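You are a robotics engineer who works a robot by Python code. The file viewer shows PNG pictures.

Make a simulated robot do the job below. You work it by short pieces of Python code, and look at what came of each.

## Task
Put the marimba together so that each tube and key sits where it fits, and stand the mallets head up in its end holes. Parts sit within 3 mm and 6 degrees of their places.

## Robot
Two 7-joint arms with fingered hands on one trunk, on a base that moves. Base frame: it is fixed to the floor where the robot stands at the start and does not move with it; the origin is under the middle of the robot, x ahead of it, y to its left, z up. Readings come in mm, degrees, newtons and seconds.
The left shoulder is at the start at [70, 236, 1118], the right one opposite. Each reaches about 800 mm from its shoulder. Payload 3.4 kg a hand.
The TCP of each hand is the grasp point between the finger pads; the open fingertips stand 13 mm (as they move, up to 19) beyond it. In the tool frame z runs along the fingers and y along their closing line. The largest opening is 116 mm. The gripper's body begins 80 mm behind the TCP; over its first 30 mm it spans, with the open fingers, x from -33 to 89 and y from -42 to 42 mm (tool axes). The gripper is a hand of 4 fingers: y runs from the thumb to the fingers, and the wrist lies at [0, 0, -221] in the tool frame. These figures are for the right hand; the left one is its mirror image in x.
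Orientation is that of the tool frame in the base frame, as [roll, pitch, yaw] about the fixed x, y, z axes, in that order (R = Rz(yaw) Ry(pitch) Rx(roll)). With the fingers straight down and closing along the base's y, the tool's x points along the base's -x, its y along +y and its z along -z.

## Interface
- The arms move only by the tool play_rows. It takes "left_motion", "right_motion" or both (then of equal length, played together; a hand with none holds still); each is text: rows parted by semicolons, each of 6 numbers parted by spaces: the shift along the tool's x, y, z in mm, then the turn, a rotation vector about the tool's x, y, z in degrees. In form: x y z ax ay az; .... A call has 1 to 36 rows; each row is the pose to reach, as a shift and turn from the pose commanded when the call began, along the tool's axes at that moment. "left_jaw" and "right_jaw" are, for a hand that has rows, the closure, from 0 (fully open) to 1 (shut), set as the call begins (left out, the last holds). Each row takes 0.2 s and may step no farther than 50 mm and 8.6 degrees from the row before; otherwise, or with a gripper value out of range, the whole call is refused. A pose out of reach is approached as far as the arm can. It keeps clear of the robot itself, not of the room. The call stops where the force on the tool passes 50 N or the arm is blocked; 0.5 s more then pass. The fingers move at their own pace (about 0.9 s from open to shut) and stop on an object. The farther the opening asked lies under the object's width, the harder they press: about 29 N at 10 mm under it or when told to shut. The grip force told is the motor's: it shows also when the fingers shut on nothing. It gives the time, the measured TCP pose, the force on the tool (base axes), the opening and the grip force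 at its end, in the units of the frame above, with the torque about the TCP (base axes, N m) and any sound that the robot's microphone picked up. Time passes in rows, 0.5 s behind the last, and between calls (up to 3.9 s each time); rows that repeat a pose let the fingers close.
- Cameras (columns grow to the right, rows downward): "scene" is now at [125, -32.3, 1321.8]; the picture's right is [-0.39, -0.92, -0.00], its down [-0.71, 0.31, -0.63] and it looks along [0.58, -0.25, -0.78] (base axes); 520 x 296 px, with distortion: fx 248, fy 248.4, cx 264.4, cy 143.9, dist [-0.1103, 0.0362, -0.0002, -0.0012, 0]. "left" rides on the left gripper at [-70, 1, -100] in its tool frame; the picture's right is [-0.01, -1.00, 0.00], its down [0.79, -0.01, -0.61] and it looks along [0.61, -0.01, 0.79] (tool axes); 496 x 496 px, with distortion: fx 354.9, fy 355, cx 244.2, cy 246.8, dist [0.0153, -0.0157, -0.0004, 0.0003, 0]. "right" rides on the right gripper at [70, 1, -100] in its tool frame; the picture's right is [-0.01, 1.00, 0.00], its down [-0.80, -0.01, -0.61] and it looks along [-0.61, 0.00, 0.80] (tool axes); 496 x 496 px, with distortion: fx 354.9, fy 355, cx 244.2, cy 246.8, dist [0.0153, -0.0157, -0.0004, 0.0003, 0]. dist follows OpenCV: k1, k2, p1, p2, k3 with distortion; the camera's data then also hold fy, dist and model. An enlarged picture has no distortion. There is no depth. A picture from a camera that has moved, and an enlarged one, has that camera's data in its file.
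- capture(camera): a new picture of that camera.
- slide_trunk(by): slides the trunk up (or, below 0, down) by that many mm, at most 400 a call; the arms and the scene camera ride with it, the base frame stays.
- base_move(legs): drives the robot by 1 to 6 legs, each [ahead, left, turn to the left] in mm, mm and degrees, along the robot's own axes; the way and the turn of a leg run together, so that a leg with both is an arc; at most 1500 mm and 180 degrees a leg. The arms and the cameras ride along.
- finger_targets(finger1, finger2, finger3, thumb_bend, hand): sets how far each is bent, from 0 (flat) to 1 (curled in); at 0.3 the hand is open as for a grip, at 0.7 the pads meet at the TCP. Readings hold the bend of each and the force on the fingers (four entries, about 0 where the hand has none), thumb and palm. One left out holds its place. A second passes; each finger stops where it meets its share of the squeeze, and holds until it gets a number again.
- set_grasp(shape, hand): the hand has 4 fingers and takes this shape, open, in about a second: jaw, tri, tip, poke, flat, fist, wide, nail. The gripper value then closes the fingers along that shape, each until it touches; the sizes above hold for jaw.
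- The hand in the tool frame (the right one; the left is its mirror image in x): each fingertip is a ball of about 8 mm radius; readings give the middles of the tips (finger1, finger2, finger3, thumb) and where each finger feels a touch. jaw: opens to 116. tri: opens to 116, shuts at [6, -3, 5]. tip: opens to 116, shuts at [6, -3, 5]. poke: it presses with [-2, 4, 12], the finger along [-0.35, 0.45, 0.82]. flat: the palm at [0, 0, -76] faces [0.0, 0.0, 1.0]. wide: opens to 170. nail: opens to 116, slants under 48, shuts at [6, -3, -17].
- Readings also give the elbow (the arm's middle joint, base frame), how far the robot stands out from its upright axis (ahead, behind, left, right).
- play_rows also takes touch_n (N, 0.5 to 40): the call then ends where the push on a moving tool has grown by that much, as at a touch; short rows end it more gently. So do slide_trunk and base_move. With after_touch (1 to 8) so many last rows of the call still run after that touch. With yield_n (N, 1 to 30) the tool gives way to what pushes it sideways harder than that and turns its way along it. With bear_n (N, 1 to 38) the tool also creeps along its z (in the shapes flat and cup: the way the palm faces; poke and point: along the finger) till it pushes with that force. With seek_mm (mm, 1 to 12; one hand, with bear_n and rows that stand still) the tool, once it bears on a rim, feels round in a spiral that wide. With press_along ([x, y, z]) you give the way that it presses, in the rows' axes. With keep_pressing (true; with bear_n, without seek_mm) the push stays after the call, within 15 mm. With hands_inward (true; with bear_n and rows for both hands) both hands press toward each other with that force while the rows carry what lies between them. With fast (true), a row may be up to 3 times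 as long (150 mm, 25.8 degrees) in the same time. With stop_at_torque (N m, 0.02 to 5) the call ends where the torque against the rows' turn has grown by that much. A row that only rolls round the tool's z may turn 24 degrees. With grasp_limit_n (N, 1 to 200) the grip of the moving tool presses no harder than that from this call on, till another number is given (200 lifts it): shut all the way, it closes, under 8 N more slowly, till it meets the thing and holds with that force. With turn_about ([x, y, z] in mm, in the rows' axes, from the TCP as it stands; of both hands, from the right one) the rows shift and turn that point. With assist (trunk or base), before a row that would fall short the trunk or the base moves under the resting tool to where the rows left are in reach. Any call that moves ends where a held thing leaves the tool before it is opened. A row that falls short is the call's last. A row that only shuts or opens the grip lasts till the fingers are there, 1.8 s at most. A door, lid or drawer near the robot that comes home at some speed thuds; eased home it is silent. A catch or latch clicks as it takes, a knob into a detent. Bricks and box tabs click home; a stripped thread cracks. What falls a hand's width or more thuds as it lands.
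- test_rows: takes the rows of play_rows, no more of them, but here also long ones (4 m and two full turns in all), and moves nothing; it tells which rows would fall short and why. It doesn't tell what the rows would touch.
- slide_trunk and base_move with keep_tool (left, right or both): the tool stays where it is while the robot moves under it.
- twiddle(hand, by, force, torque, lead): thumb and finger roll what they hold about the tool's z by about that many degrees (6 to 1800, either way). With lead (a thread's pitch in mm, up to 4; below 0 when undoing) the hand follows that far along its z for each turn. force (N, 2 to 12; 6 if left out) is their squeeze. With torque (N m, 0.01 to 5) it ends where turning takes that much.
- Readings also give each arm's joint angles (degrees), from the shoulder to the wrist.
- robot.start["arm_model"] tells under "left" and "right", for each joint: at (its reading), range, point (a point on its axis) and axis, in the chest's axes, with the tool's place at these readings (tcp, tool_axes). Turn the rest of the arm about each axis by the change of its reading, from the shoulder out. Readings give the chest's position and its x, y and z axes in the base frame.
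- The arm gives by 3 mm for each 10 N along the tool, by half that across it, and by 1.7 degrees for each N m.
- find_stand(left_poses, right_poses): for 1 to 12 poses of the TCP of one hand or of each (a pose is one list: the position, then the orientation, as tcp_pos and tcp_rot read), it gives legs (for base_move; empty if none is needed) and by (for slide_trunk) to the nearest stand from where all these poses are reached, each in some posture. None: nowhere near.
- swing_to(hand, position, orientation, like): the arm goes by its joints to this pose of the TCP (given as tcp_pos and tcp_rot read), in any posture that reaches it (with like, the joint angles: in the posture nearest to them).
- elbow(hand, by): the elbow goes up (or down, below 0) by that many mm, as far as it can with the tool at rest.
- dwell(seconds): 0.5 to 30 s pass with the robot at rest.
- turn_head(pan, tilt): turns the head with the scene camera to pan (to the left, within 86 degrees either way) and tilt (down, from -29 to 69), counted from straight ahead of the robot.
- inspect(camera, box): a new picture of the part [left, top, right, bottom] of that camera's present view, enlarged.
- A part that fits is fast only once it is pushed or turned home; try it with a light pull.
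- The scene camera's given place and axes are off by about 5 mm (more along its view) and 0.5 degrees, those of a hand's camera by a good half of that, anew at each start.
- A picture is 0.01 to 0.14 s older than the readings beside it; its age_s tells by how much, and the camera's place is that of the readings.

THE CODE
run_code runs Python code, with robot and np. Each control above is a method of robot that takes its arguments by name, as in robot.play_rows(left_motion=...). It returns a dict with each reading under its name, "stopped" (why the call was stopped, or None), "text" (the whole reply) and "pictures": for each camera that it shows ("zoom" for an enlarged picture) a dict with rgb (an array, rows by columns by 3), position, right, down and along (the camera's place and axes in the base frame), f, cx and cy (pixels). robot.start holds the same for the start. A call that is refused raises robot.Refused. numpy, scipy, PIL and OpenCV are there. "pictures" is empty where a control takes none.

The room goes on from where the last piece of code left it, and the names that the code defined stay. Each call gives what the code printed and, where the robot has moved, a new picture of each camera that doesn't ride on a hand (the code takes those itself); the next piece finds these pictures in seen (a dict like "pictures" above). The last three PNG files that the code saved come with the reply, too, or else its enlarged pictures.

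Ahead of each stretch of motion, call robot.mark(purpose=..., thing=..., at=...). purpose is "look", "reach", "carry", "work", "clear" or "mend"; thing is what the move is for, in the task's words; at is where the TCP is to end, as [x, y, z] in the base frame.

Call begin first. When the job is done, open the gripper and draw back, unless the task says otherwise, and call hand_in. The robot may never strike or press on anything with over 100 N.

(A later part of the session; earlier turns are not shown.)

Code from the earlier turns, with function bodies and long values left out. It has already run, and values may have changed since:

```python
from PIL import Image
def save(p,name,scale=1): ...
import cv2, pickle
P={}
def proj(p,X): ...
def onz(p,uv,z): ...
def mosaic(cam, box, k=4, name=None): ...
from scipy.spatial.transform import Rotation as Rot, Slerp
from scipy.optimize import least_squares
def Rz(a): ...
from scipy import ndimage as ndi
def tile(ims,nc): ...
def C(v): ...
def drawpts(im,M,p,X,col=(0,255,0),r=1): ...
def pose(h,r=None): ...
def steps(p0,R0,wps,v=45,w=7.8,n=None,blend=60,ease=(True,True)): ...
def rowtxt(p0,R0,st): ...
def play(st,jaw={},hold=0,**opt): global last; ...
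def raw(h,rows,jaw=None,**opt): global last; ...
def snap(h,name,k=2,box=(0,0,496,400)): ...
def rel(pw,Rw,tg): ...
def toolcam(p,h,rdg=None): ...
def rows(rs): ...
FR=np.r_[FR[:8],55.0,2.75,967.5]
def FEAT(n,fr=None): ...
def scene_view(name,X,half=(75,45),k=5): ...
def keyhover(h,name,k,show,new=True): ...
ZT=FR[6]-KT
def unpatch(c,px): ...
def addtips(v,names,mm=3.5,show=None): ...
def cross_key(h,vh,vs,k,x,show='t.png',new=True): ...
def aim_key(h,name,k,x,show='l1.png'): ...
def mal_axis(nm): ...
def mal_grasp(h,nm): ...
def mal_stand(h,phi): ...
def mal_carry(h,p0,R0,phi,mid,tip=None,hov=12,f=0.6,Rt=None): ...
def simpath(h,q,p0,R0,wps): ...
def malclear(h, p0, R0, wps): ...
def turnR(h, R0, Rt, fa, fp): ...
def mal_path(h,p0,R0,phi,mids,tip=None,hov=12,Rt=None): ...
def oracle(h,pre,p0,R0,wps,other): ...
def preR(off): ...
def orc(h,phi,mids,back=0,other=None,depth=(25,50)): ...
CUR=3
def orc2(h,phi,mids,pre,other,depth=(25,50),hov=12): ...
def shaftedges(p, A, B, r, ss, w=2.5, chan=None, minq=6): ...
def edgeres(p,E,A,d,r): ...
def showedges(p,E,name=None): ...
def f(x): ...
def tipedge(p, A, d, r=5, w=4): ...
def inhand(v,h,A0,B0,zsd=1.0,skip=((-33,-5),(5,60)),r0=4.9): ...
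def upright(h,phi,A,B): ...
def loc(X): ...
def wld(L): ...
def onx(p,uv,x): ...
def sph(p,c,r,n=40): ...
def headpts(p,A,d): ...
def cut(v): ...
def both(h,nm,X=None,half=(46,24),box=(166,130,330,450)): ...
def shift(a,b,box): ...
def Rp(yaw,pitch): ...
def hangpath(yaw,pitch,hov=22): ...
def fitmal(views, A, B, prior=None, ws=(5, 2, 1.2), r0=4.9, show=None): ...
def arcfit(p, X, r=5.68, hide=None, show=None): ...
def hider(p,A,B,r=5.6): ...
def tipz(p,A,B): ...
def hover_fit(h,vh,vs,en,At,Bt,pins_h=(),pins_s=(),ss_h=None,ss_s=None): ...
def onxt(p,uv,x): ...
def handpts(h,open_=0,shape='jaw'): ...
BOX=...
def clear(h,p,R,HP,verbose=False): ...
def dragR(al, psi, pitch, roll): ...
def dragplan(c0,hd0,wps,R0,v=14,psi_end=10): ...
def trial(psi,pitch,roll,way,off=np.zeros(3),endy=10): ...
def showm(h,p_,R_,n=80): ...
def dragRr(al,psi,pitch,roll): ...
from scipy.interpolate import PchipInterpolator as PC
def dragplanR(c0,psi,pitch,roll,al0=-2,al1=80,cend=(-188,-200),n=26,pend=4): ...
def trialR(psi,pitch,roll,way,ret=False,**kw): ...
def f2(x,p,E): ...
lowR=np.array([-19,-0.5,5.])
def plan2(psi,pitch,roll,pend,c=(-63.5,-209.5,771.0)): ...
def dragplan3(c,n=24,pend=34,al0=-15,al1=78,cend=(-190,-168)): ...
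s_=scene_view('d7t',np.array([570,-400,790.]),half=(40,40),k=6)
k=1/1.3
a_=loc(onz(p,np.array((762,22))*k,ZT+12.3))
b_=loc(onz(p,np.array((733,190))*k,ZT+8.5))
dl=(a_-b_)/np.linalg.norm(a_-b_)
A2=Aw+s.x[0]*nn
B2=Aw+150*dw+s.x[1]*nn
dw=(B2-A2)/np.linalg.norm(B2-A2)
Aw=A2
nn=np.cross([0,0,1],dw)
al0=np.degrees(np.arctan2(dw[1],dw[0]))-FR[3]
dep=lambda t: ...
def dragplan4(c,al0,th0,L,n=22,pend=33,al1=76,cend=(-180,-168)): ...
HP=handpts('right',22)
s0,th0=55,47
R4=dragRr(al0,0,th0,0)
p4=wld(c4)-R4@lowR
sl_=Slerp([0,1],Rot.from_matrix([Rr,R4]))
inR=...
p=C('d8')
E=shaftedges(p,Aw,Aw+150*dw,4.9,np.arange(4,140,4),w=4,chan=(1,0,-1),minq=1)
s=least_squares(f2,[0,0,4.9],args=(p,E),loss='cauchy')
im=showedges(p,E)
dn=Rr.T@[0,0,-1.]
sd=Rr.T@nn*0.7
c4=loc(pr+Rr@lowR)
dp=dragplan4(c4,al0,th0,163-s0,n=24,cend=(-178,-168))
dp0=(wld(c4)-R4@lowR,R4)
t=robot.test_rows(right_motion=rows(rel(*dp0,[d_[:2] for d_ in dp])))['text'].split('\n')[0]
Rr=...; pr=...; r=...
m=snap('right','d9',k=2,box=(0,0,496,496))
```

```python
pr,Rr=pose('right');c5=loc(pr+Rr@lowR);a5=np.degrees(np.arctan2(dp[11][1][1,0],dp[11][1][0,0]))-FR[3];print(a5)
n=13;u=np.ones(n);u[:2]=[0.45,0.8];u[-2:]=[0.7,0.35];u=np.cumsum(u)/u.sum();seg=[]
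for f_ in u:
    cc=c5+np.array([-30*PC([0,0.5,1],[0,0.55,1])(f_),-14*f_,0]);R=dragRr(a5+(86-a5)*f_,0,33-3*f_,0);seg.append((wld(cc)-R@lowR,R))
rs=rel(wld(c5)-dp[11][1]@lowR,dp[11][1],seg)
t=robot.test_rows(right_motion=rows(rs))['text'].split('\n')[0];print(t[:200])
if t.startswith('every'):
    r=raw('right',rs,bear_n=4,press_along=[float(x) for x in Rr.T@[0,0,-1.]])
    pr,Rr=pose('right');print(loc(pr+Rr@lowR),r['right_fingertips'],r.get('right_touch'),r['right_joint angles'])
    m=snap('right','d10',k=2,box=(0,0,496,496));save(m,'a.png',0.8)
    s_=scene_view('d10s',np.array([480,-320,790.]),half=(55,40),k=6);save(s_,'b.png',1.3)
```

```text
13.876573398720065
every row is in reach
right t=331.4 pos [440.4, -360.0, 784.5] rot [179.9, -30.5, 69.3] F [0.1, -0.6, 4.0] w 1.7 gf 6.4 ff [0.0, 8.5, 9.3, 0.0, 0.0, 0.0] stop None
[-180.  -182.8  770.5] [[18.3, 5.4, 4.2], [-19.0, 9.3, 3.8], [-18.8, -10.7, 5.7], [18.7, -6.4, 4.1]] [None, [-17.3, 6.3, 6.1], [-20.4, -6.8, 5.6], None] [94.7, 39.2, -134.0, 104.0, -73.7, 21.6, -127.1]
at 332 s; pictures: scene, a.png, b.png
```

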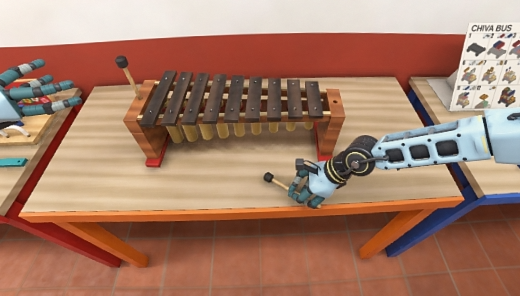

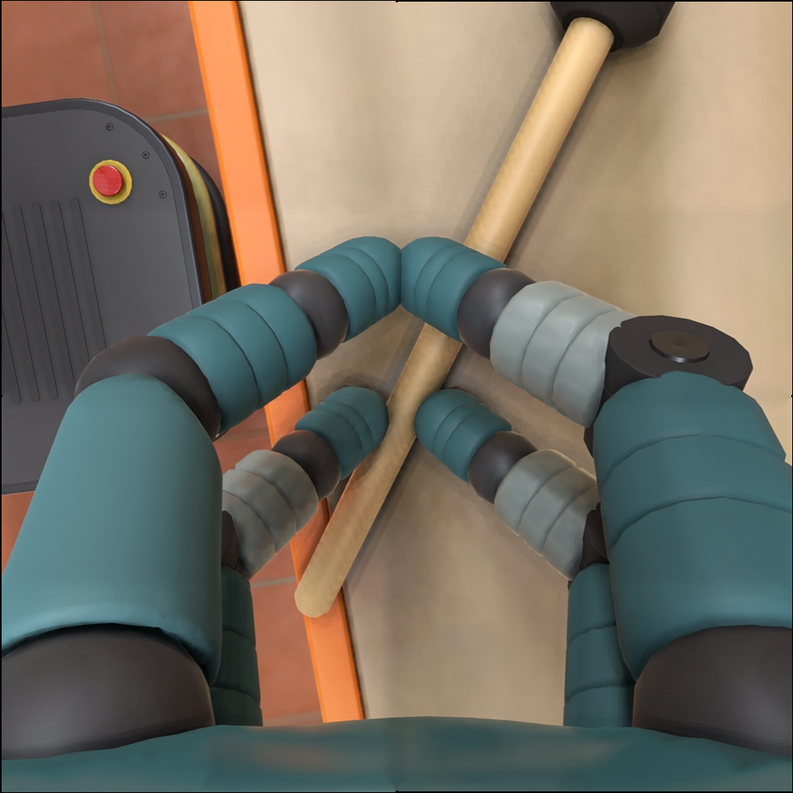

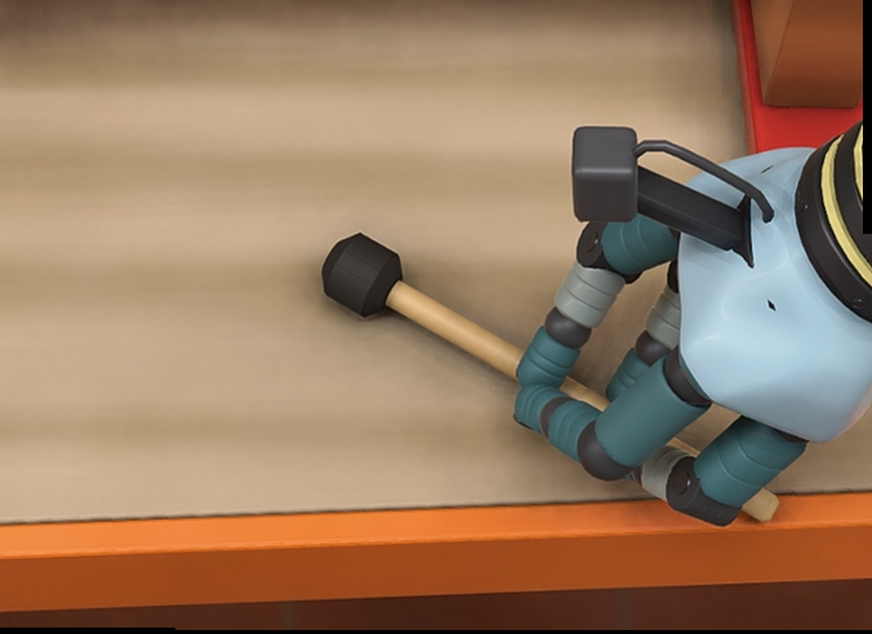

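```python
def lying(v,hd_uv,tip_uv,ss):
    global Aw,dw,nn
    p=C(v);h_=onz(p,hd_uv,ZT+12.8);t_=onz(p,tip_uv,ZT+5);dw=(h_-t_)/np.linalg.norm(h_-t_);Aw=h_-163*dw;nn=np.cross([0,0,1],dw)
    E=shaftedges(p,Aw,Aw+150*dw,4.9,ss,w=3,chan=(1,0,-1),minq=1)
    s=least_squares(f2,[0,0,4.9],args=(p,E),loss='cauchy');A2=Aw+s.x[0]*nn;B2=Aw+150*dw+s.x[1]*nn;dw=(B2-A2)/np.linalg.norm(B2-A2);Aw=A2;nn=np.cross([0,0,1],dw)
    im=showedges(p,E);drawpts(im,np.eye(2,3),p,headpts(p,Aw,dw),(255,0,0),1)
    al=np.degrees(np.arctan2(dw[1],dw[0]))-FR[3];print(s.x,len(E),'length',np.linalg.norm(h_-t_).round(),'tip',loc(Aw),'head',loc(Aw+163*dw),al);return al,im
al,im=lying('d10s',np.array((362,274))/1.3,np.array((771,509))/1.3,np.r_[4,7,np.arange(102,143,3)]);Image.fromarray(im).save('a.png')
for shape,pz in(('nail',-17.5),('jaw',4.6)):
    pinR=np.array([19,0,pz]);R=dragRr(al,0,3,0);p_=Aw+163*dw-R@pinR
    print(shape,clear('right',p_,R,handpts('right',33,shape),True),[round(clear('right',p_+[0,0,z],R,handpts('right',33,shape))[0]) for z in(20,40,60,90,130,170)])
```

```text
[0.2 0.2 4.9] 31 length 161.0 tip [-208.5 -231.1  766.6] head [-126.5  -90.5  774.4] 59.751191325698244
nail ({'key7': (4, 4), 'key8': (9, 4), 'rail7': (22, 4), 'rail8': (25, 4)}, 'table', np.float64(2.8)) [11, 18, 9, 2, 2, -6]
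jaw ({'key7': (12, 4), 'key8': (16, 4), 'rail5': (26, 2), 'rail6': (28, 2)}, 'table', np.float64(2.4)) [18, 8, 3, 3, 7, 11]
at 332 s; pictures: a.png
```

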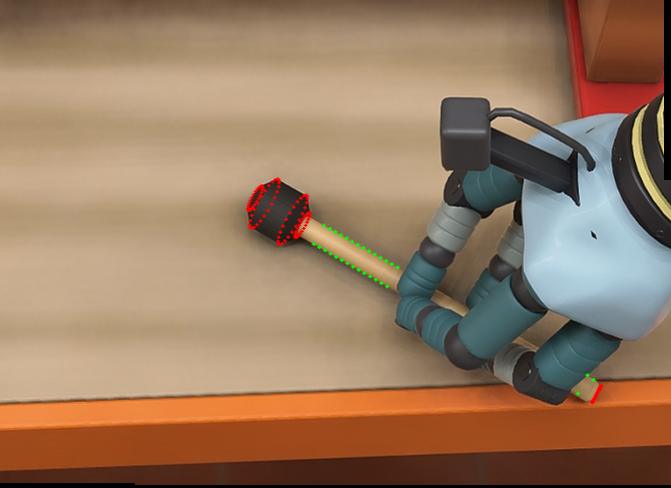

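```python
pr,Rr=pose('right');c5=loc(pr+Rr@lowR);R5=dragRr(86,0,30,0)
seg=[]
for f_ in(0.15,0.42,0.7,0.92,1.0):
    R=dragRr(86+19*f_,0,30,0);seg.append((wld(c5+np.array([-5,0,0])*f_)-R@lowR,R))
rs=rel(wld(c5)-R5@lowR,R5,seg)
t=robot.test_rows(right_motion=rows(rs))['text'].split('\n')[0];print(t[:200])
if t.startswith('every'):
    robot.mark(purpose='mend',thing='fallen mallet',at=[float(x) for x in seg[-1][0]])
    r=raw('right',rs,bear_n=4,press_along=[float(x) for x in Rr.T@[0,0,-1.]])
    pr,Rr=pose('right');print(loc(pr+Rr@lowR),r['right_fingertips'],r.get('right_touch'),r['right_joint angles'])
    m=snap('right','d11',k=2,box=(0,0,496,496));save(m,'a.png',0.8)
    s_=scene_view('d11s',np.array([480,-320,790.]),half=(55,40),k=6);save(s_,'b.png',1.3)
```

```text
every row is in reach
right t=333.1 pos [429.3, -357.7, 783.8] rot [179.6, -30.3, 88.4] F [1.1, -0.2, 4.2] w 1.7 gf 6.2 ff [0.1, 6.3, 6.0, 0.0, 0.0, 0.0] stop None
[-186.6 -183.5  769.9] [[18.3, 5.4, 4.2], [-19.0, 9.3, 3.8], [-18.7, -9.7, 3.5], [18.7, -6.4, 4.1]] [None, [-19.4, 4.9, 4.8], [-19.9, -3.9, 4.9], None] [86.8, 40.5, -122.9, 97.5, -64.3, 37.1, -156.3]
at 333 s; pictures: scene, a.png, b.png
```

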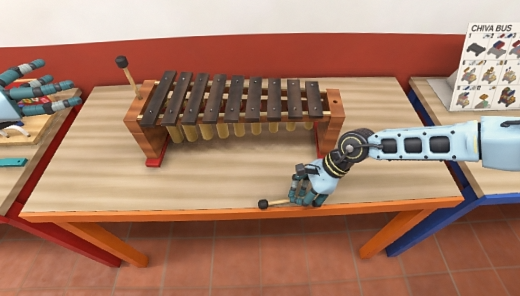

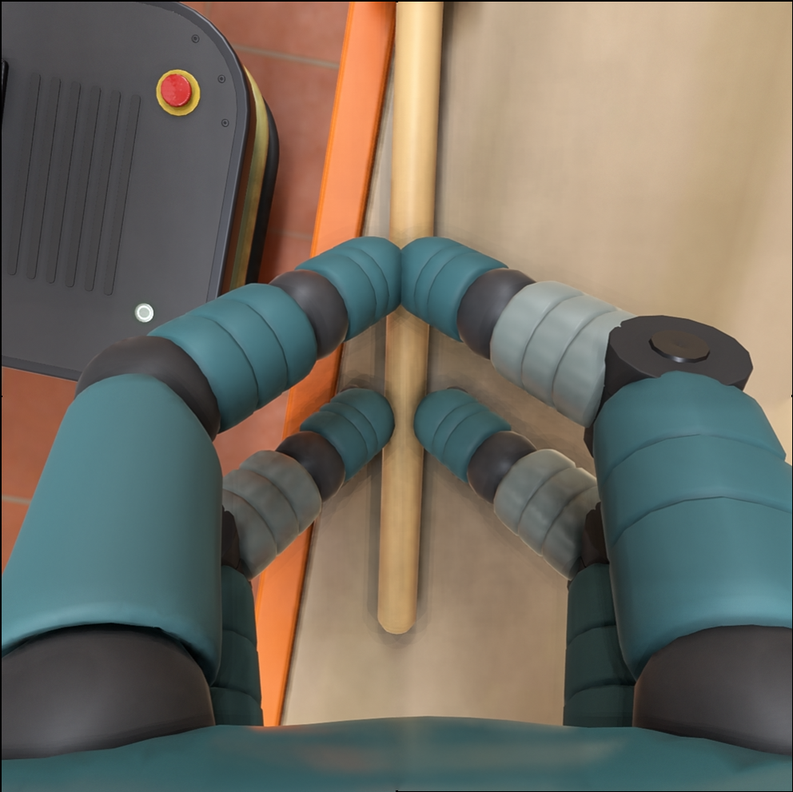

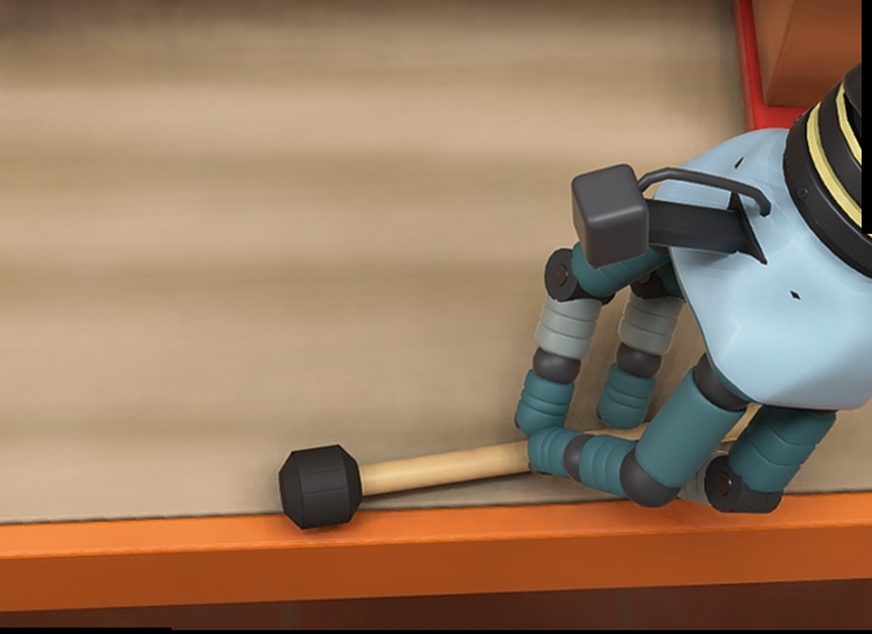

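```python
pr,Rr=pose('right');c5=loc(pr+Rr@lowR);R5=dragRr(105,0,30,0)
seg=[]
for f_ in(0.08,0.22,0.4,0.58,0.76,0.92,1.0):
    R=dragRr(105-15*f_,0,30,0);seg.append((wld(c5+np.array([20,-3,0])*f_)-R@lowR,R))
rs=rel(wld(c5)-R5@lowR,R5,seg)
t=robot.test_rows(right_motion=rows(rs))['text'].split('\n')[0];print(t[:200])
if t.startswith('every'):
    robot.mark(purpose='mend',thing='fallen mallet',at=[float(x) for x in seg[-1][0]])
    r=raw('right',rs,bear_n=3,press_along=[float(x) for x in Rr.T@[0,0,-1.]])
    pr,Rr=pose('right');print(loc(pr+Rr@lowR),r['right_fingertips'],r.get('right_touch'),r['right_joint angles'])
    m=snap('right','d12',k=2,box=(0,0,496,496));save(m,'a.png',0.8)
    s_=scene_view('d12s',np.array([480,-320,790.]),half=(55,40),k=6);save(s_,'b.png',1.3)
```

```text
every row is in reach
right t=334.9 pos [451.9, -365.9, 784.0] rot [-179.8, -30.2, 73.4] F [-1.8, 1.8, 4.1] w 1.7 gf 5.9 ff [0.1, 4.8, 7.7, 0.0, 0.0, 0.1] stop None
[-166.3 -185.3  770.1] [[18.3, 5.4, 4.2], [-19.0, 9.3, 3.8], [-18.7, -9.7, 3.5], [18.7, -6.4, 4.1]] [None, [-20.9, 5.9, 5.7], [-18.8, -5.0, 6.3], None] [89.6, 40.6, -126.8, 98.9, -68.7, 29.1, -138.8]
at 335 s; pictures: scene, a.png, b.png
```

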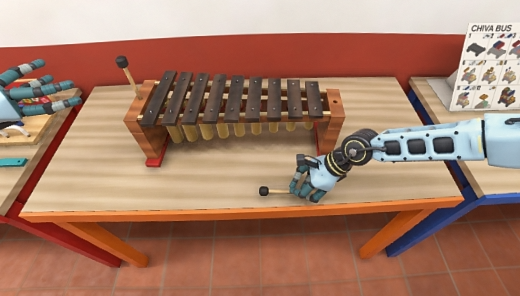

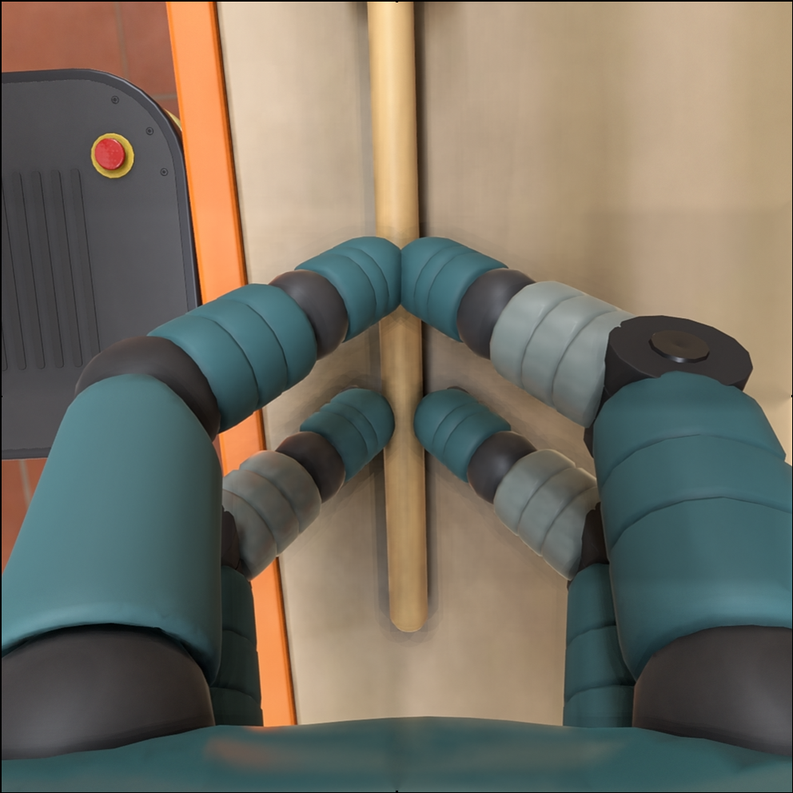

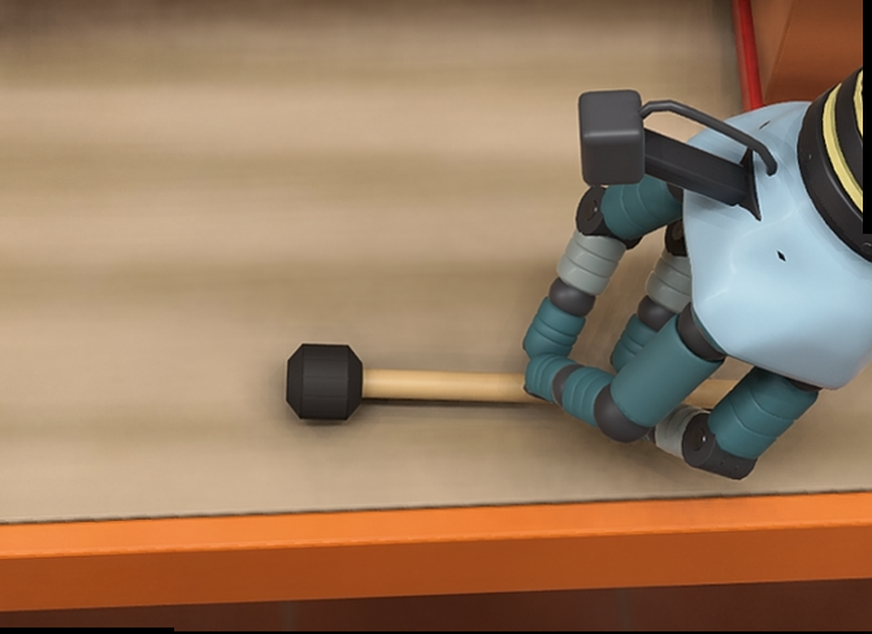

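```python
p=C('d12s');k=1/1.3
hd_=onz(p,np.array((325,382))*k,ZT+12.8);sh_=onz(p,np.array((720,393))*k,ZT+6.3);t_=hd_+(sh_-hd_)/np.linalg.norm(sh_-hd_)*163
al,im=lying('d12s',np.array((325,382))*k,proj(p,t_),np.r_[np.arange(102,145,3),26,30]);Image.fromarray(im).save('a.png')
pinR=np.array([19,0,-17.6]);Rh=dragRr(al,0,3,0);ph=Aw+163*dw-Rh@pinR
HPn=handpts('right',30,'nail');print(clear('right',ph,Rh,HPn,True))
a=np.radians(10);dtR=np.array([-np.cos(a),0,np.sin(a)]);ARt=pinR+163*dtR;BRt=pinR+13*dtR
def carryR(p0,R0,al,phi,A_,B_,hov=22):
    Rt=upright('right',phi,A_,B_);e=FEAT('eR')+[0,0,hov]-Rt@A_;h0=loc(p0+R0@pinR);a1=phi-FR[3]
    L=[((h0[0]-6,h0[1],h0[2]+55),al,8,25),((-190,-115,930),al-0.2*(al-a1),25,60),((-170,-205,1100),al-0.75*(al-a1),60,70)]
    return [(wld(c_)-dragRr(a_,0,t_,0)@pinR,dragRr(a_,0,t_,0),b_) for c_,a_,t_,b_ in L]+[(e+[0,0,16],Rt,16),(e,Rt)]
pr,Rr=pose('right')
for phi in(10,22,35,48,60):
    w=carryR(ph,Rh,al,phi,ARt,BRt);s=steps(ph,Rh,w,v=36);e,Rt=w[-1]
    pre=[(pr+[0,0,25],Rr),(ph+[0,0,57],Rh),(ph,Rh)];post=[(e-[0,0,z],Rt) for z in(35,68)]+[(e-[0,0,68]-Rt[:,2]*z,Rt) for z in(70,140)]
    tipc=min(clear('right',a_,b_,np.array([np.r_[ARt,5,9]]))[0] for a_,b_ in s[:-2])
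    print(phi,len(s),'hand',round(min(clear('right',a_,b_,HPn)[0] for a_,b_ in s)),'tip',round(tipc),robot.test_rows(right_motion=rowtxt(pr,Rr,pre+s+post))['text'].split('\n')[0][:170])
```

```text
[ 0.3 -0.3  4.8] 34 length 163.0 tip [-165.6 -241.7  766.6] head [-169.5  -78.9  774.4] 91.38336113801388
({'key7': (28, 4), 'key6': (34, 4), 'key8': (36, 4), 'rail6': (45, 4)}, 'table', np.float64(2.7))
10 19 hand 32 tip 20 every row is in reach
22 18 hand 33 tip 20 every row is in reach
35 18 hand 32 tip 19 every row is in reach
48 17 hand 33 tip 19 every row is in reach
60 17 hand 33 tip 18 every row is in reach
at 335 s; pictures: scene, a.png
```

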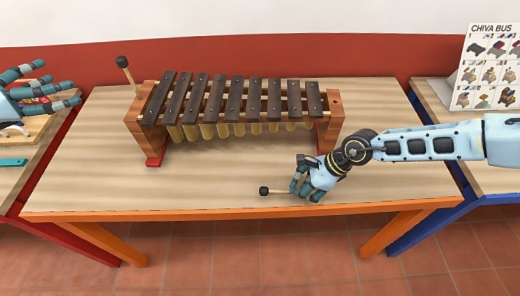

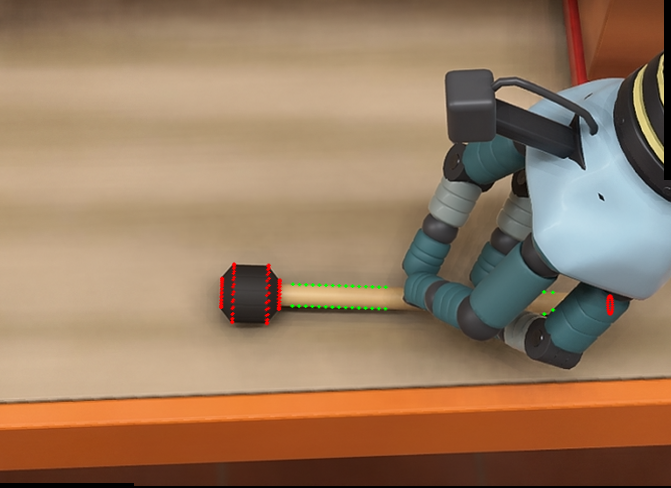

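```python
pr,Rr=pose('right');sl_=Slerp([0,1],Rot.from_matrix([Rr,Rh]))
w=[(pr+[0,0,24],Rr,12),(ph+[0,0,55],Rh)]
s=[(pr+[0,0,0.8],Rr),(pr+[0,0,2],Rr)]+steps(pr+[0,0,2],Rr,w,v=22);print([round(clear('right',a_,b_,handpts('right',30))[0]) for a_,b_ in s],clear('right',ph+[0,0,55],Rh,handpts('right',116),True))
robot.mark(purpose='reach',thing='mallet',at=[float(x) for x in ph])
r=play({'right':s},jaw={'right':1-30/116})
r=robot.set_grasp(shape='nail',hand='right');last=r;print(r['stopped'],r['right_fingertips'],r['right_joint angles'])
m=snap('right','e1',k=2,box=(0,0,496,496));save(m,'a.png',0.8)
s_=scene_view('e1s',np.array([480,-320,790.]),half=(55,40),k=6);save(s_,'b.png',1.3)
```

```text
[38, 39, 44, 56, 47, 50, 51, 49, 49] ({'key6': (49, 1), 'key7': (50, 4), 'key8': (57, 4), 'rail6': (64, 1)}, 'table', np.float64(35.2))
right t=338.8 n=9 pos [ 470.5 -294.9  810.3] rot [179.9, -3.0, 74.9] err [ 0.5 -1.3 -0.6] 0.1deg F [0.0, 0.0, 0.7] w 30.4 gf 0.0 stop None
  >> ["right joints allow a turn about the tool's z of: [290.0, -60.0]"]
None [[18.9, 65.0, 5.6], [-19.4, 64.2, 5.2], [-18.9, -64.7, 5.3], [19.3, -65.4, 5.6]] [97.3, 11.3, -124.6, 90.2, -80.9, 53.9, -105.1]
at 340 s; pictures: scene, a.png, b.png
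```

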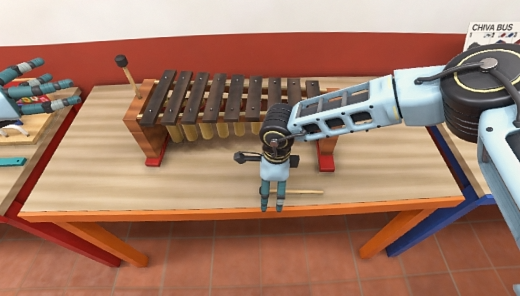

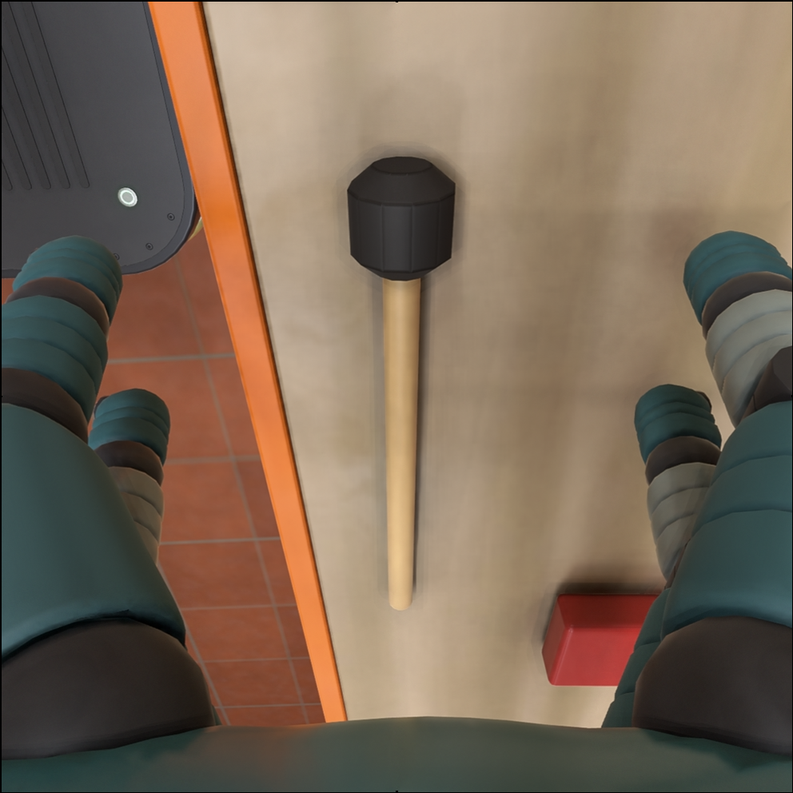

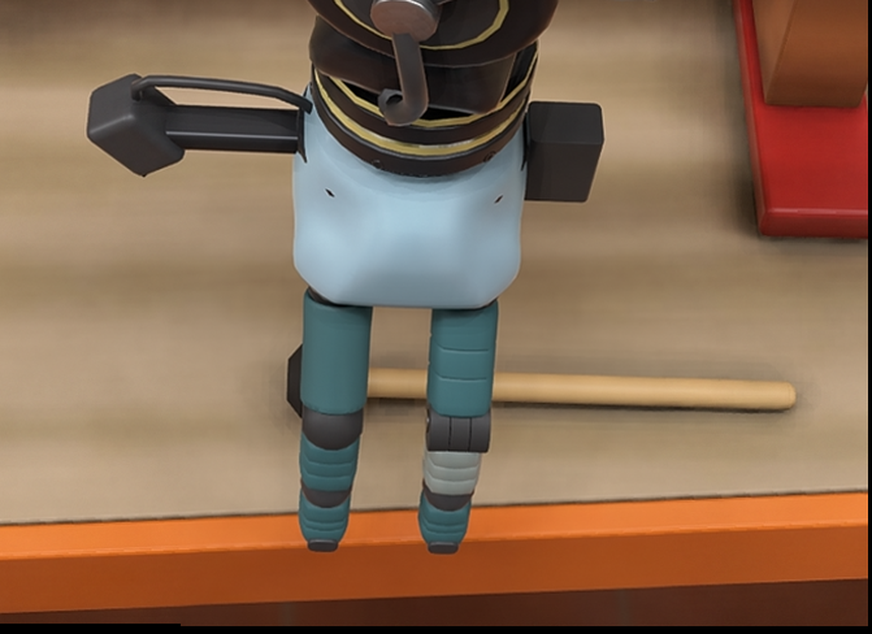

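```python
from scipy.spatial import ConvexHull
def headverts(c,d,roll,g):
    a=np.cross(d,[0,1,0.]);a/=np.linalg.norm(a);b=np.cross(d,a);t=np.radians(np.arange(12)*30+15+roll)
    return np.vstack([c+s_*d+r_*(np.cos(t)[:,None]*a+np.sin(t)[:,None]*b) for s_,r_ in((-g[0],g[2]),(-g[1],g[3]),(g[1],g[3]),(g[0],g[2]))])
def headoutline(p,c,d,roll,g,w=7):
    uv=proj(p,headverts(c,d,roll,g));hl=uv[ConvexHull(uv).vertices];I=p['rgb'].astype(np.float32).mean(2);cen=hl.mean(0);pts=[]
    for a,b in zip(hl,np.roll(hl,-1,0)):
        L=np.linalg.norm(b-a)
        if L<6: continue
        n=np.array([b[1]-a[1],a[0]-b[0]])/L;n*=np.sign(n@(a-cen))
        for f_ in np.arange(3,L-2.9,3)/L:
            ts=np.arange(-w,w,0.1);x=a+(b-a)*f_+ts[:,None]*n;v=ndi.map_coordinates(I,[x[:,1],x[:,0]],order=1,mode='nearest');gr=ndi.gaussian_filter1d(v,8,order=1,mode='nearest');i=gr.argmax()
            if 0<i<len(ts)-1 and gr[i]>0.8: pts.append(x[i])
    return np.array(pts)
def hulldist(p,c,d,roll,g,pts):
    uv=proj(p,headverts(c,d,roll,g));eq=ConvexHull(uv).equations;return (pts@eq[:,:2].T+eq[:,2]).max(1)
def headfit(v,h,c,d,roll=0,g=(13,7.8,6.5,13),freeg=False,zsd=20):
    q=toolcam(P[v],h);g=np.array(g,float);c0_=c.copy()
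    for w in(12,5,3):
        pts=headoutline(q,c,d,roll,g,w)
        def f(x): return np.r_[hulldist(q,x[:3],d,x[3],x[4:],pts)/0.3,(x[4:]-g)/(np.array([1,1,1,1.]) if freeg else 1e-3),(x[2]-c0_[2])/zsd]
        s=least_squares(f,np.r_[c,roll,g],loss='cauchy');c,roll=s.x[:3],s.x[3];gg=s.x[4:]
    im=q['rgb'].copy()
    for x in pts: cv2.circle(im,tuple(int(round(t*16)) for x_ in[x] for t in x_),12,(0,255,0),-1,cv2.LINE_AA,4)
    drawpts(im,np.eye(2,3),q,headverts(c,d,roll,gg),(255,0,0))
    with np.printoptions(precision=2): print(v,'centre',c,'roll %.1f'%roll,'geom',gg,len(pts),'res %.2f'%np.median(abs(s.fun)))
    return c,roll,gg,im
# the head's size, from the left hand's picture in which its depth is known by touch (nails at the shaft's middle)
c_,ro,G,im1=headfit('t2','left',np.array([-53,0.4,-10.6]),np.array([-1,0.014,0.]),roll=10,freeg=True,zsd=0.01)
headfit('m1k','left',np.array([-19,0.5,-10.6]),np.array([-1,0.014,0.]),roll=5,g=G)
pr,Rr=pose('right');c_=Rr.T@(Aw+163*dw-pr);d_=Rr.T@dw;print('by readings',c_,d_)
cR,ro,_,im2=headfit('e1','right',c_,d_,0,G)
q=toolcam(P['e1'],'right');A=cR-163*d_;B=cR-13*d_;E=shaftedges(q,A,B,4.9,np.arange(6,130,4),w=3,chan=(1,0,-1),minq=2)
s=least_squares(f,[A[1],A[2],B[1],B[2],5],loss='soft_l1');print(A,B,s.x,'tip outline',tipedge(q,A,d_)[1])
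Image.fromarray(tile([im1[:520],cv2.resize(im2[150:400,380:630],None,fx=2,fy=2,interpolation=cv2.INTER_CUBIC)],2)).save('a.png')
```

```text
t2 centre [-52.33   0.34 -10.6 ] roll 10.4 geom [12.8   7.84  6.87 12.82] 320 res 0.20
m1k centre [-18.53   1.15 -10.94] roll 6.1 geom [12.8   7.84  6.87 12.82] 170 res 0.32
by readings [16.8 -0.8 36.6] [1. 0. 0.]
e1 centre [19.44  0.54 35.44] roll -6.4 geom [12.8   7.84  6.87 12.82] 133 res 0.28
[-143.6    0.3   34.1] [ 6.4  0.5 35.3] [ 0.7 34.5  0.6 34.9  4.8] tip outline 1.2499999999999813
at 340 s; pictures: a.png
```

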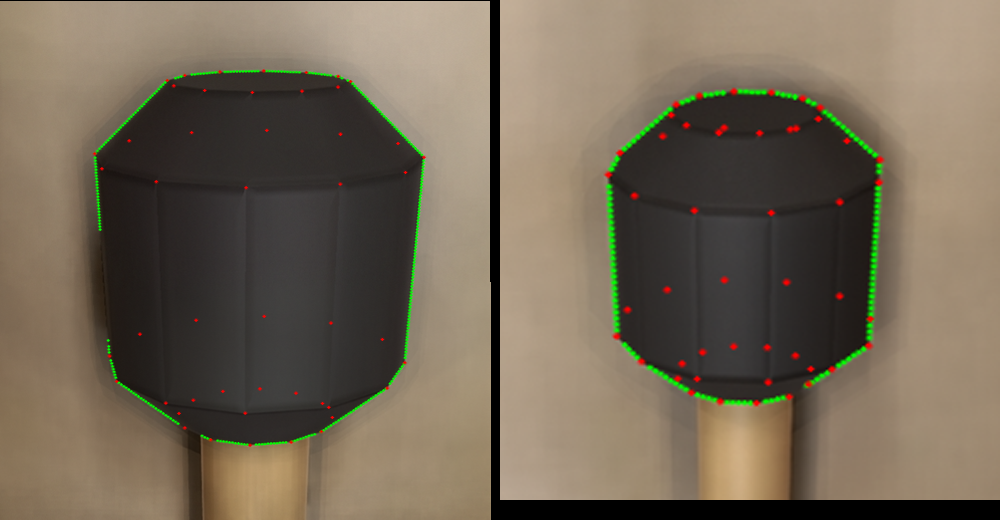

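```python
tg=cR-[18.7,0,-17.7]
r=raw('right',[tg*f_ for f_ in(0.04,0.14,0.32,0.54,0.75,0.92,1.0)],jaw=1-33/116)
print(r['right_fingertips'],r.get('right_touch'))
m=snap('right','e2',k=3,box=(130,100,366,450))
cR2,ro,_,im=headfit('e2','right',np.array([18.7,0,-17.7]),d_,-6,G);Image.fromarray(im).save('a.png')
headfit('u0','left',np.array([-18.5,0,-17.7]),np.array([-1,0,0.]),6,G);
```

```text
right t=341.8 pos [471.4, -291.7, 755.9] rot [179.9, -3.2, 74.9] F [0.4, 0.1, 0.3] w 32.9 gf 0.0 ff [0.1, 0.0, 0.0, 0.0, 0.0, 0.0] stop None
[[18.9, 25.0, -16.8], [-18.9, 25.2, -16.7], [-18.7, -25.2, -17.5], [19.6, -23.9, -17.6]] None
e2 centre [ 18.76  -0.42 -16.92] roll -5.8 geom [12.8   7.89  6.87 12.8 ] 308 res 0.32
u0 centre [-17.57   0.   -18.64] roll 6.9 geom [12.8   7.84  6.87 12.82] 208 res 0.92
at 342 s; pictures: scene, a.png
```

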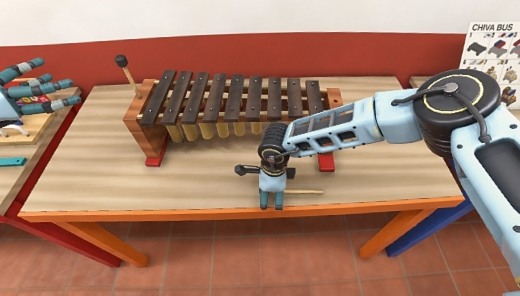

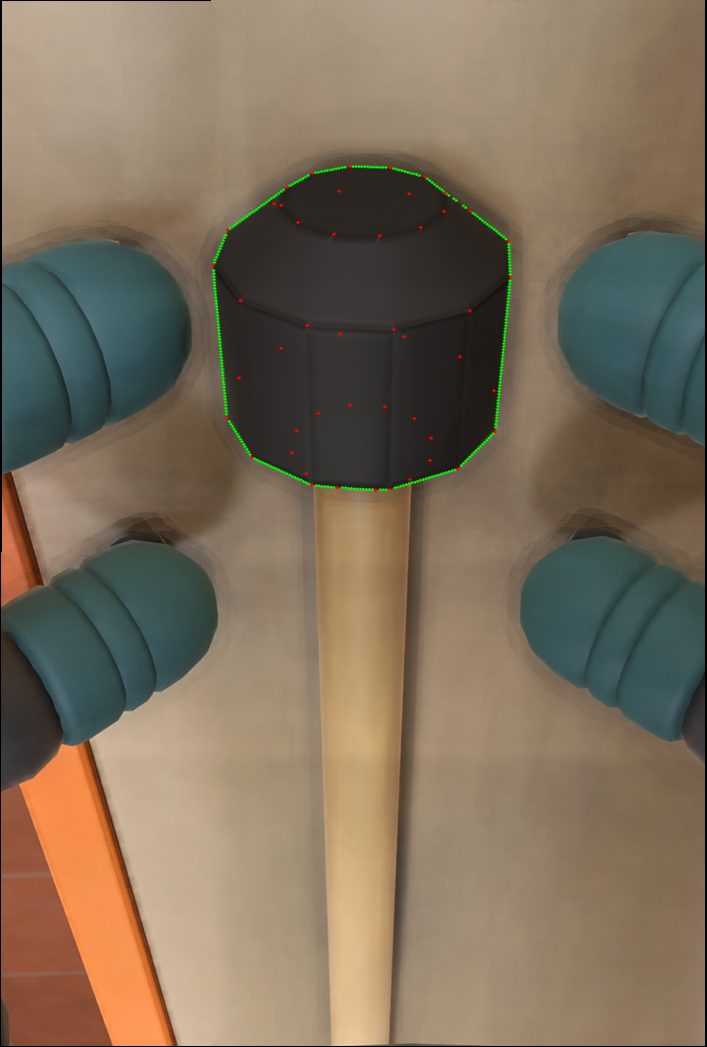

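```python
r=raw('right',[(0,-0.8,0.9)]*2,jaw=1-17/116,grasp_limit_n=8)
print(r['right_fingertips'],r.get('right_touch'))
XS=np.array([460,-340,775.])
if min(r['right_finger forces'][0],r['right_finger forces'][4])>3:
    robot.mark(purpose='carry',thing='mallet',at=[float(x) for x in FEAT('eR')+[10,10,96]])
    r=raw('right',[(0,0,-7)]);both('right','w1')
    r=robot.dwell(seconds=2);last=r;both('right','w2')
    print('head top',shift('w1','w2',(170,60,340,130)),'facets',shift('w1','w2',(150,220,350,300)))
    Image.fromarray(tile([P[v]['rgb'] for v in('w1','w2')],2)).save('a.png')
```

```text
right t=342.7 pos [471.2, -291.6, 755.5] rot [179.9, -3.2, 74.9] F [-0.5, -0.2, -0.8] w 21.3 gf 8.1 ff [5.5, 0.1, 0.0, 0.1, 5.4, 0.0] stop None
[[19.4, 18.8, -19.1], [-18.7, 14.8, -19.8], [-18.8, -14.5, -20.0], [18.4, -17.6, -18.3]] [[18.7, 12.9, -18.2], None, None, [18.4, -13.0, -17.9]]
right t=343.6 pos [470.1, -291.6, 762.4] rot [179.9, -3.2, 74.9] F [-1.1, 0.3, 0.3] w 19.5 gf 7.2 ff [7.4, 0.0, 0.0, 0.0, 7.3, 0.0] stop None
w1 343.6 [470.1, -291.6, 762.4] [[19.4, 18.8, -19.1], [-18.8, 12.5, -20.7], [-19.3, -12.4, -21.4], [18.4, -17.6, -18.3]] [[18.9, 13.1, -17.7], None, None, [19.4, -12.3, -17.5]] [7.4, 0.0, 0.0, 0.0, 7.3] 19.5
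w2 345.6 [470.3, -291.9, 762.3] [[19.6, 18.9, -16.6], [-18.7, 13.4, -19.4], [-19.3, -12.4, -21.4], [18.4, -17.6, -18.3]] [[19.1, 12.7, -17.8], None, None, [18.5, -12.0, -17.1]] [7.1, 0.0, 0.0, 0.0, 6.9] 19.5
head top (array([ 0.7, -0.4]), 1.0) facets (array([ 1.4, -0.1]), 0.99)
at 346 s; pictures: scene, a.png
```

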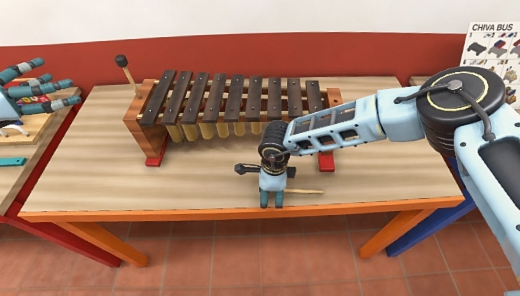

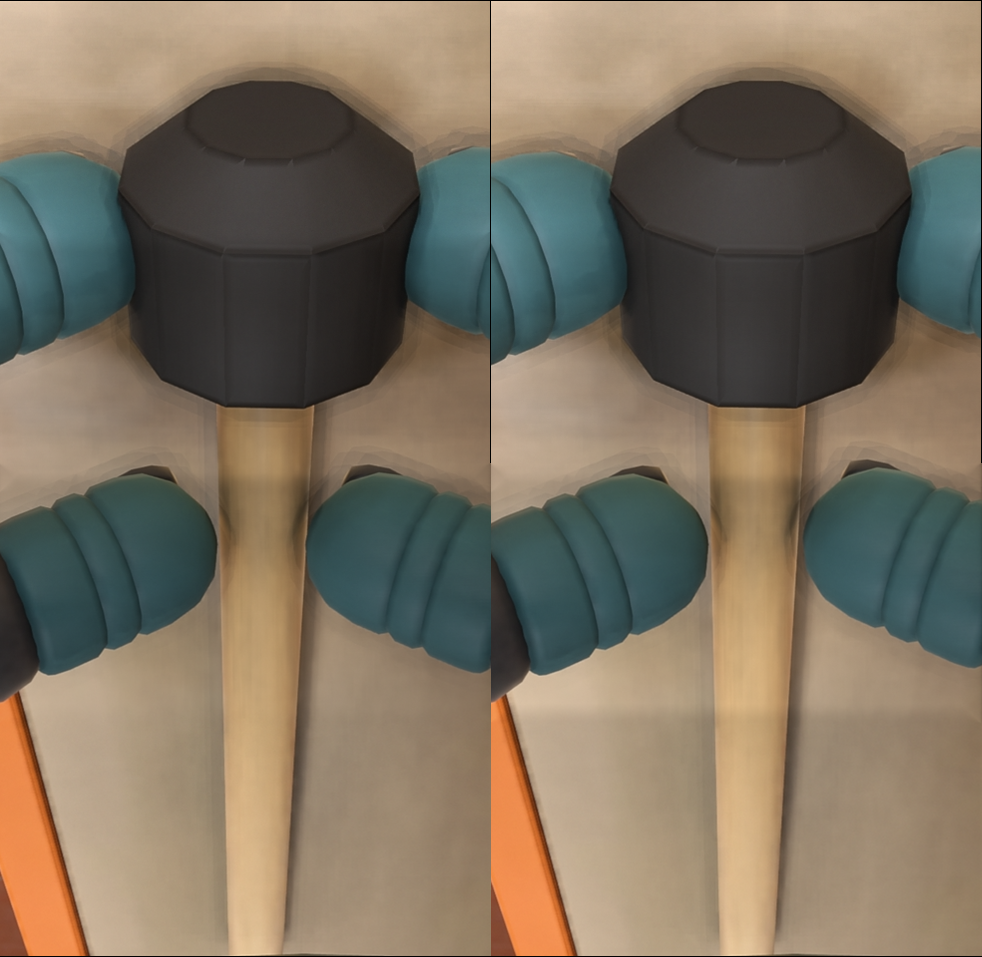

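```python
r=robot.dwell(seconds=2);last=r;both('right','w3')
s1,s2=shift('w2','w3',(170,60,340,130)),shift('w2','w3',(150,220,350,300));print('head top',s1,'facets',s2,'fingers',shift('w2','w3',(10,140,100,350)),shift('w2','w3',(425,140,485,340)))
pr,Rr=pose('right')
pinR=np.array([18.8,0,-17.2]);ARt=pinR+163*dtR;BRt=pinR+13*dtR
w=carryR(pr,Rr,al,40,ARt,BRt,hov=20);s=steps(pr,Rr,w,v=30,w=6.5);e,Rt=w[-1]
post=[(e-[0,0,z],Rt) for z in(35,68)]+[(e-[0,0,68]-Rt[:,2]*z,Rt) for z in(70,140)]
t=robot.test_rows(right_motion=rowtxt(pr,Rr,s+post))['text'].split('\n')[0];print(len(s),t[:200])
for a in(3,10,25):
    tp=pinR+163*np.array([-np.cos(np.radians(a)),0,np.sin(np.radians(a))]);print(a,[round(clear('right',a_,b_,np.array([np.r_[tp,5,9]]))[0]) for a_,b_ in s])
print([round(clear('right',a_,b_,HPn)[0]) for a_,b_ in s])
print(simpath('right',np.array(last['right_joint angles']),pr,Rr,w))
```

```text
w3 347.6 [470.3, -291.9, 762.3] [[19.6, 18.9, -16.6], [-18.7, 13.4, -19.4], [-19.3, -12.4, -21.4], [18.4, -17.6, -18.3]] [[19.0, 12.8, -17.7], None, None, [18.8, -11.8, -16.5]] [6.9, 0.0, 0.0, 0.1, 7.0] 19.5
head top (array([0., 0.]), 1.0) facets (array([-0.1,  0.1]), 0.994) fingers (array([0.1, 0.1]), 0.994) (array([-0.3, -0. ]), 0.995)
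21 every row is in reach
3 [65, 68, 79, 92, 107, 122, 133, 140, 148, 147, 146, 141, 130, 109, 83, 56, 32, 23, 29, 24, 15]
10 [65, 67, 73, 85, 98, 111, 122, 128, 136, 143, 141, 133, 119, 98, 74, 46, 22, 20, 27, 23, 14]
25 [81, 76, 75, 83, 90, 97, 104, 109, 116, 126, 130, 117, 99, 73, 44, 14, -2, 3, 12, 9, 2]
[34, 45, 60, 54, 48, 41, 45, 47, 57, 65, 79, 93, 104, 111, 114, 116, 121, 126, 133, 128, 120]
(16, np.float64(0.2), array([  87.,   65.,  -91.,   95.,  -18.,   25., -166.]))
at 348 s; pictures: scene, 1970_zoom.png, 1973_zoom.png, 1974_zoom.png
```

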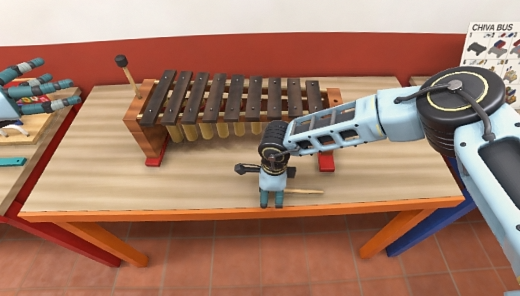

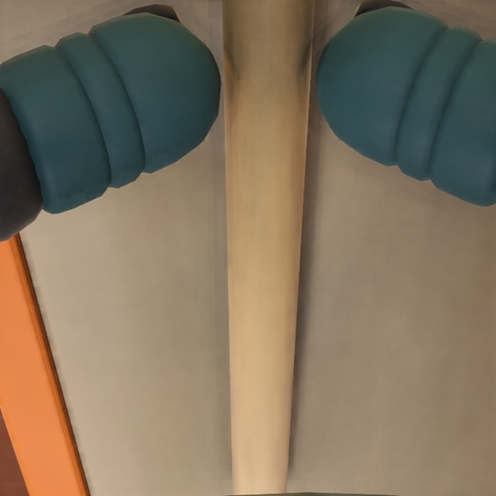

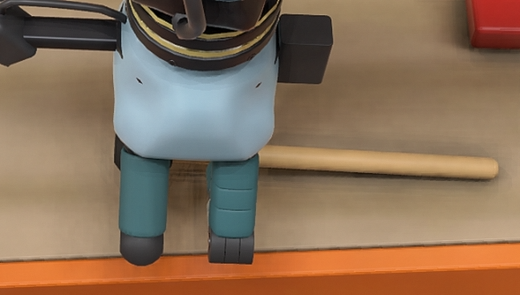

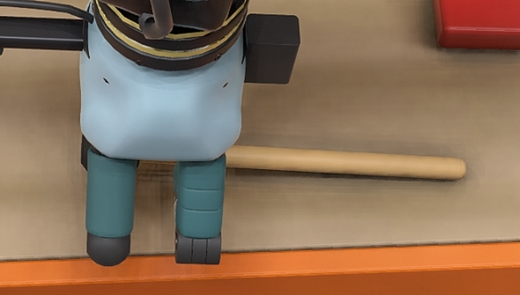

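```python
def carryR(p0,R0,al,phi,A_,B_,hov=32):
    Rt=upright('right',phi,A_,B_);e=FEAT('eR')+[0,0,hov]-Rt@A_;h0=loc(p0+R0@pinR);a1=phi-FR[3]
    L=[((h0[0]-5,h0[1],h0[2]+55),al,9,25),((-186,-115,930),al-0.2*(al-a1),28,60),((-160,-215,1160),al-0.8*(al-a1),66,75)]
    return [(wld(c_)-dragRr(a_,0,t_,0)@pinR,dragRr(a_,0,t_,0),b_) for c_,a_,t_,b_ in L]+[(e,Rt)]
w=carryR(pr,Rr,al,35,ARt,BRt);s=steps(pr,Rr,w,v=30,w=6.5);e,Rt=w[-1]
post=[(e-[0,0,z],Rt) for z in(40,80)]+[(e-[0,0,80]-Rt[:,2]*z,Rt) for z in(70,140)]
t=robot.test_rows(right_motion=rowtxt(pr,Rr,s+post))['text'].split('\n')[0];print(len(s),t[:200]);ok=t.startswith('every')
for a in(3,10,25,50,80):
    tp=pinR+163*np.array([-np.cos(np.radians(a)),0,np.sin(np.radians(a))]);c_=min(clear('right',a_,b_,np.array([np.r_[tp,5,9]]))[0] for a_,b_ in s);print(a,round(c_));ok&=c_>8
print(round(min(clear('right',a_,b_,HPn)[0] for a_,b_ in s)))
if ok:
    robot.mark(purpose='carry',thing='mallet',at=[float(x) for x in e-[0,0,76]])
    r=play({'right':s})
    print(r['right_fingertips'],r.get('right_touch'),r['right_finger forces'],r['right_joint angles'])
    m=snap('right','x1',k=4,box=(150,130,346,460))
    s_=mosaic('scene',[280,15,400,135],6,'x1s');s_['stand']=CUR
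    save(m,'a.png',0.8);save(s_,'b.png')
```

```text
21 every row is in reach
3 27
10 26
25 13
50 38
80 40
34
right t=352.3 n=21 pos [ 595.4 -489.3 1122.6] rot [179.9, -79.9, 35.1] err [-1.9 -0.9  1. ] 0.1deg F [0.1, -0.7, -0.3] w 18.9 gf 5.6 stop None
  >> ["right joints allow a turn about the tool's z of: [360.0, -40.0]"]
[[19.6, 18.9, -16.6], [-18.8, 14.2, -19.5], [-19.0, -12.8, -20.4], [18.7, -18.2, -17.1]] [[19.0, 12.5, -18.6], None, None, [19.0, -11.7, -17.5]] [5.7, 0.1, 0.0, 0.1, 5.7, 0.0] [89.5, 68.2, -91.8, 101.7, -28.3, 17.1, -154.1]
at 352 s; pictures: scene, a.png, b.png
```

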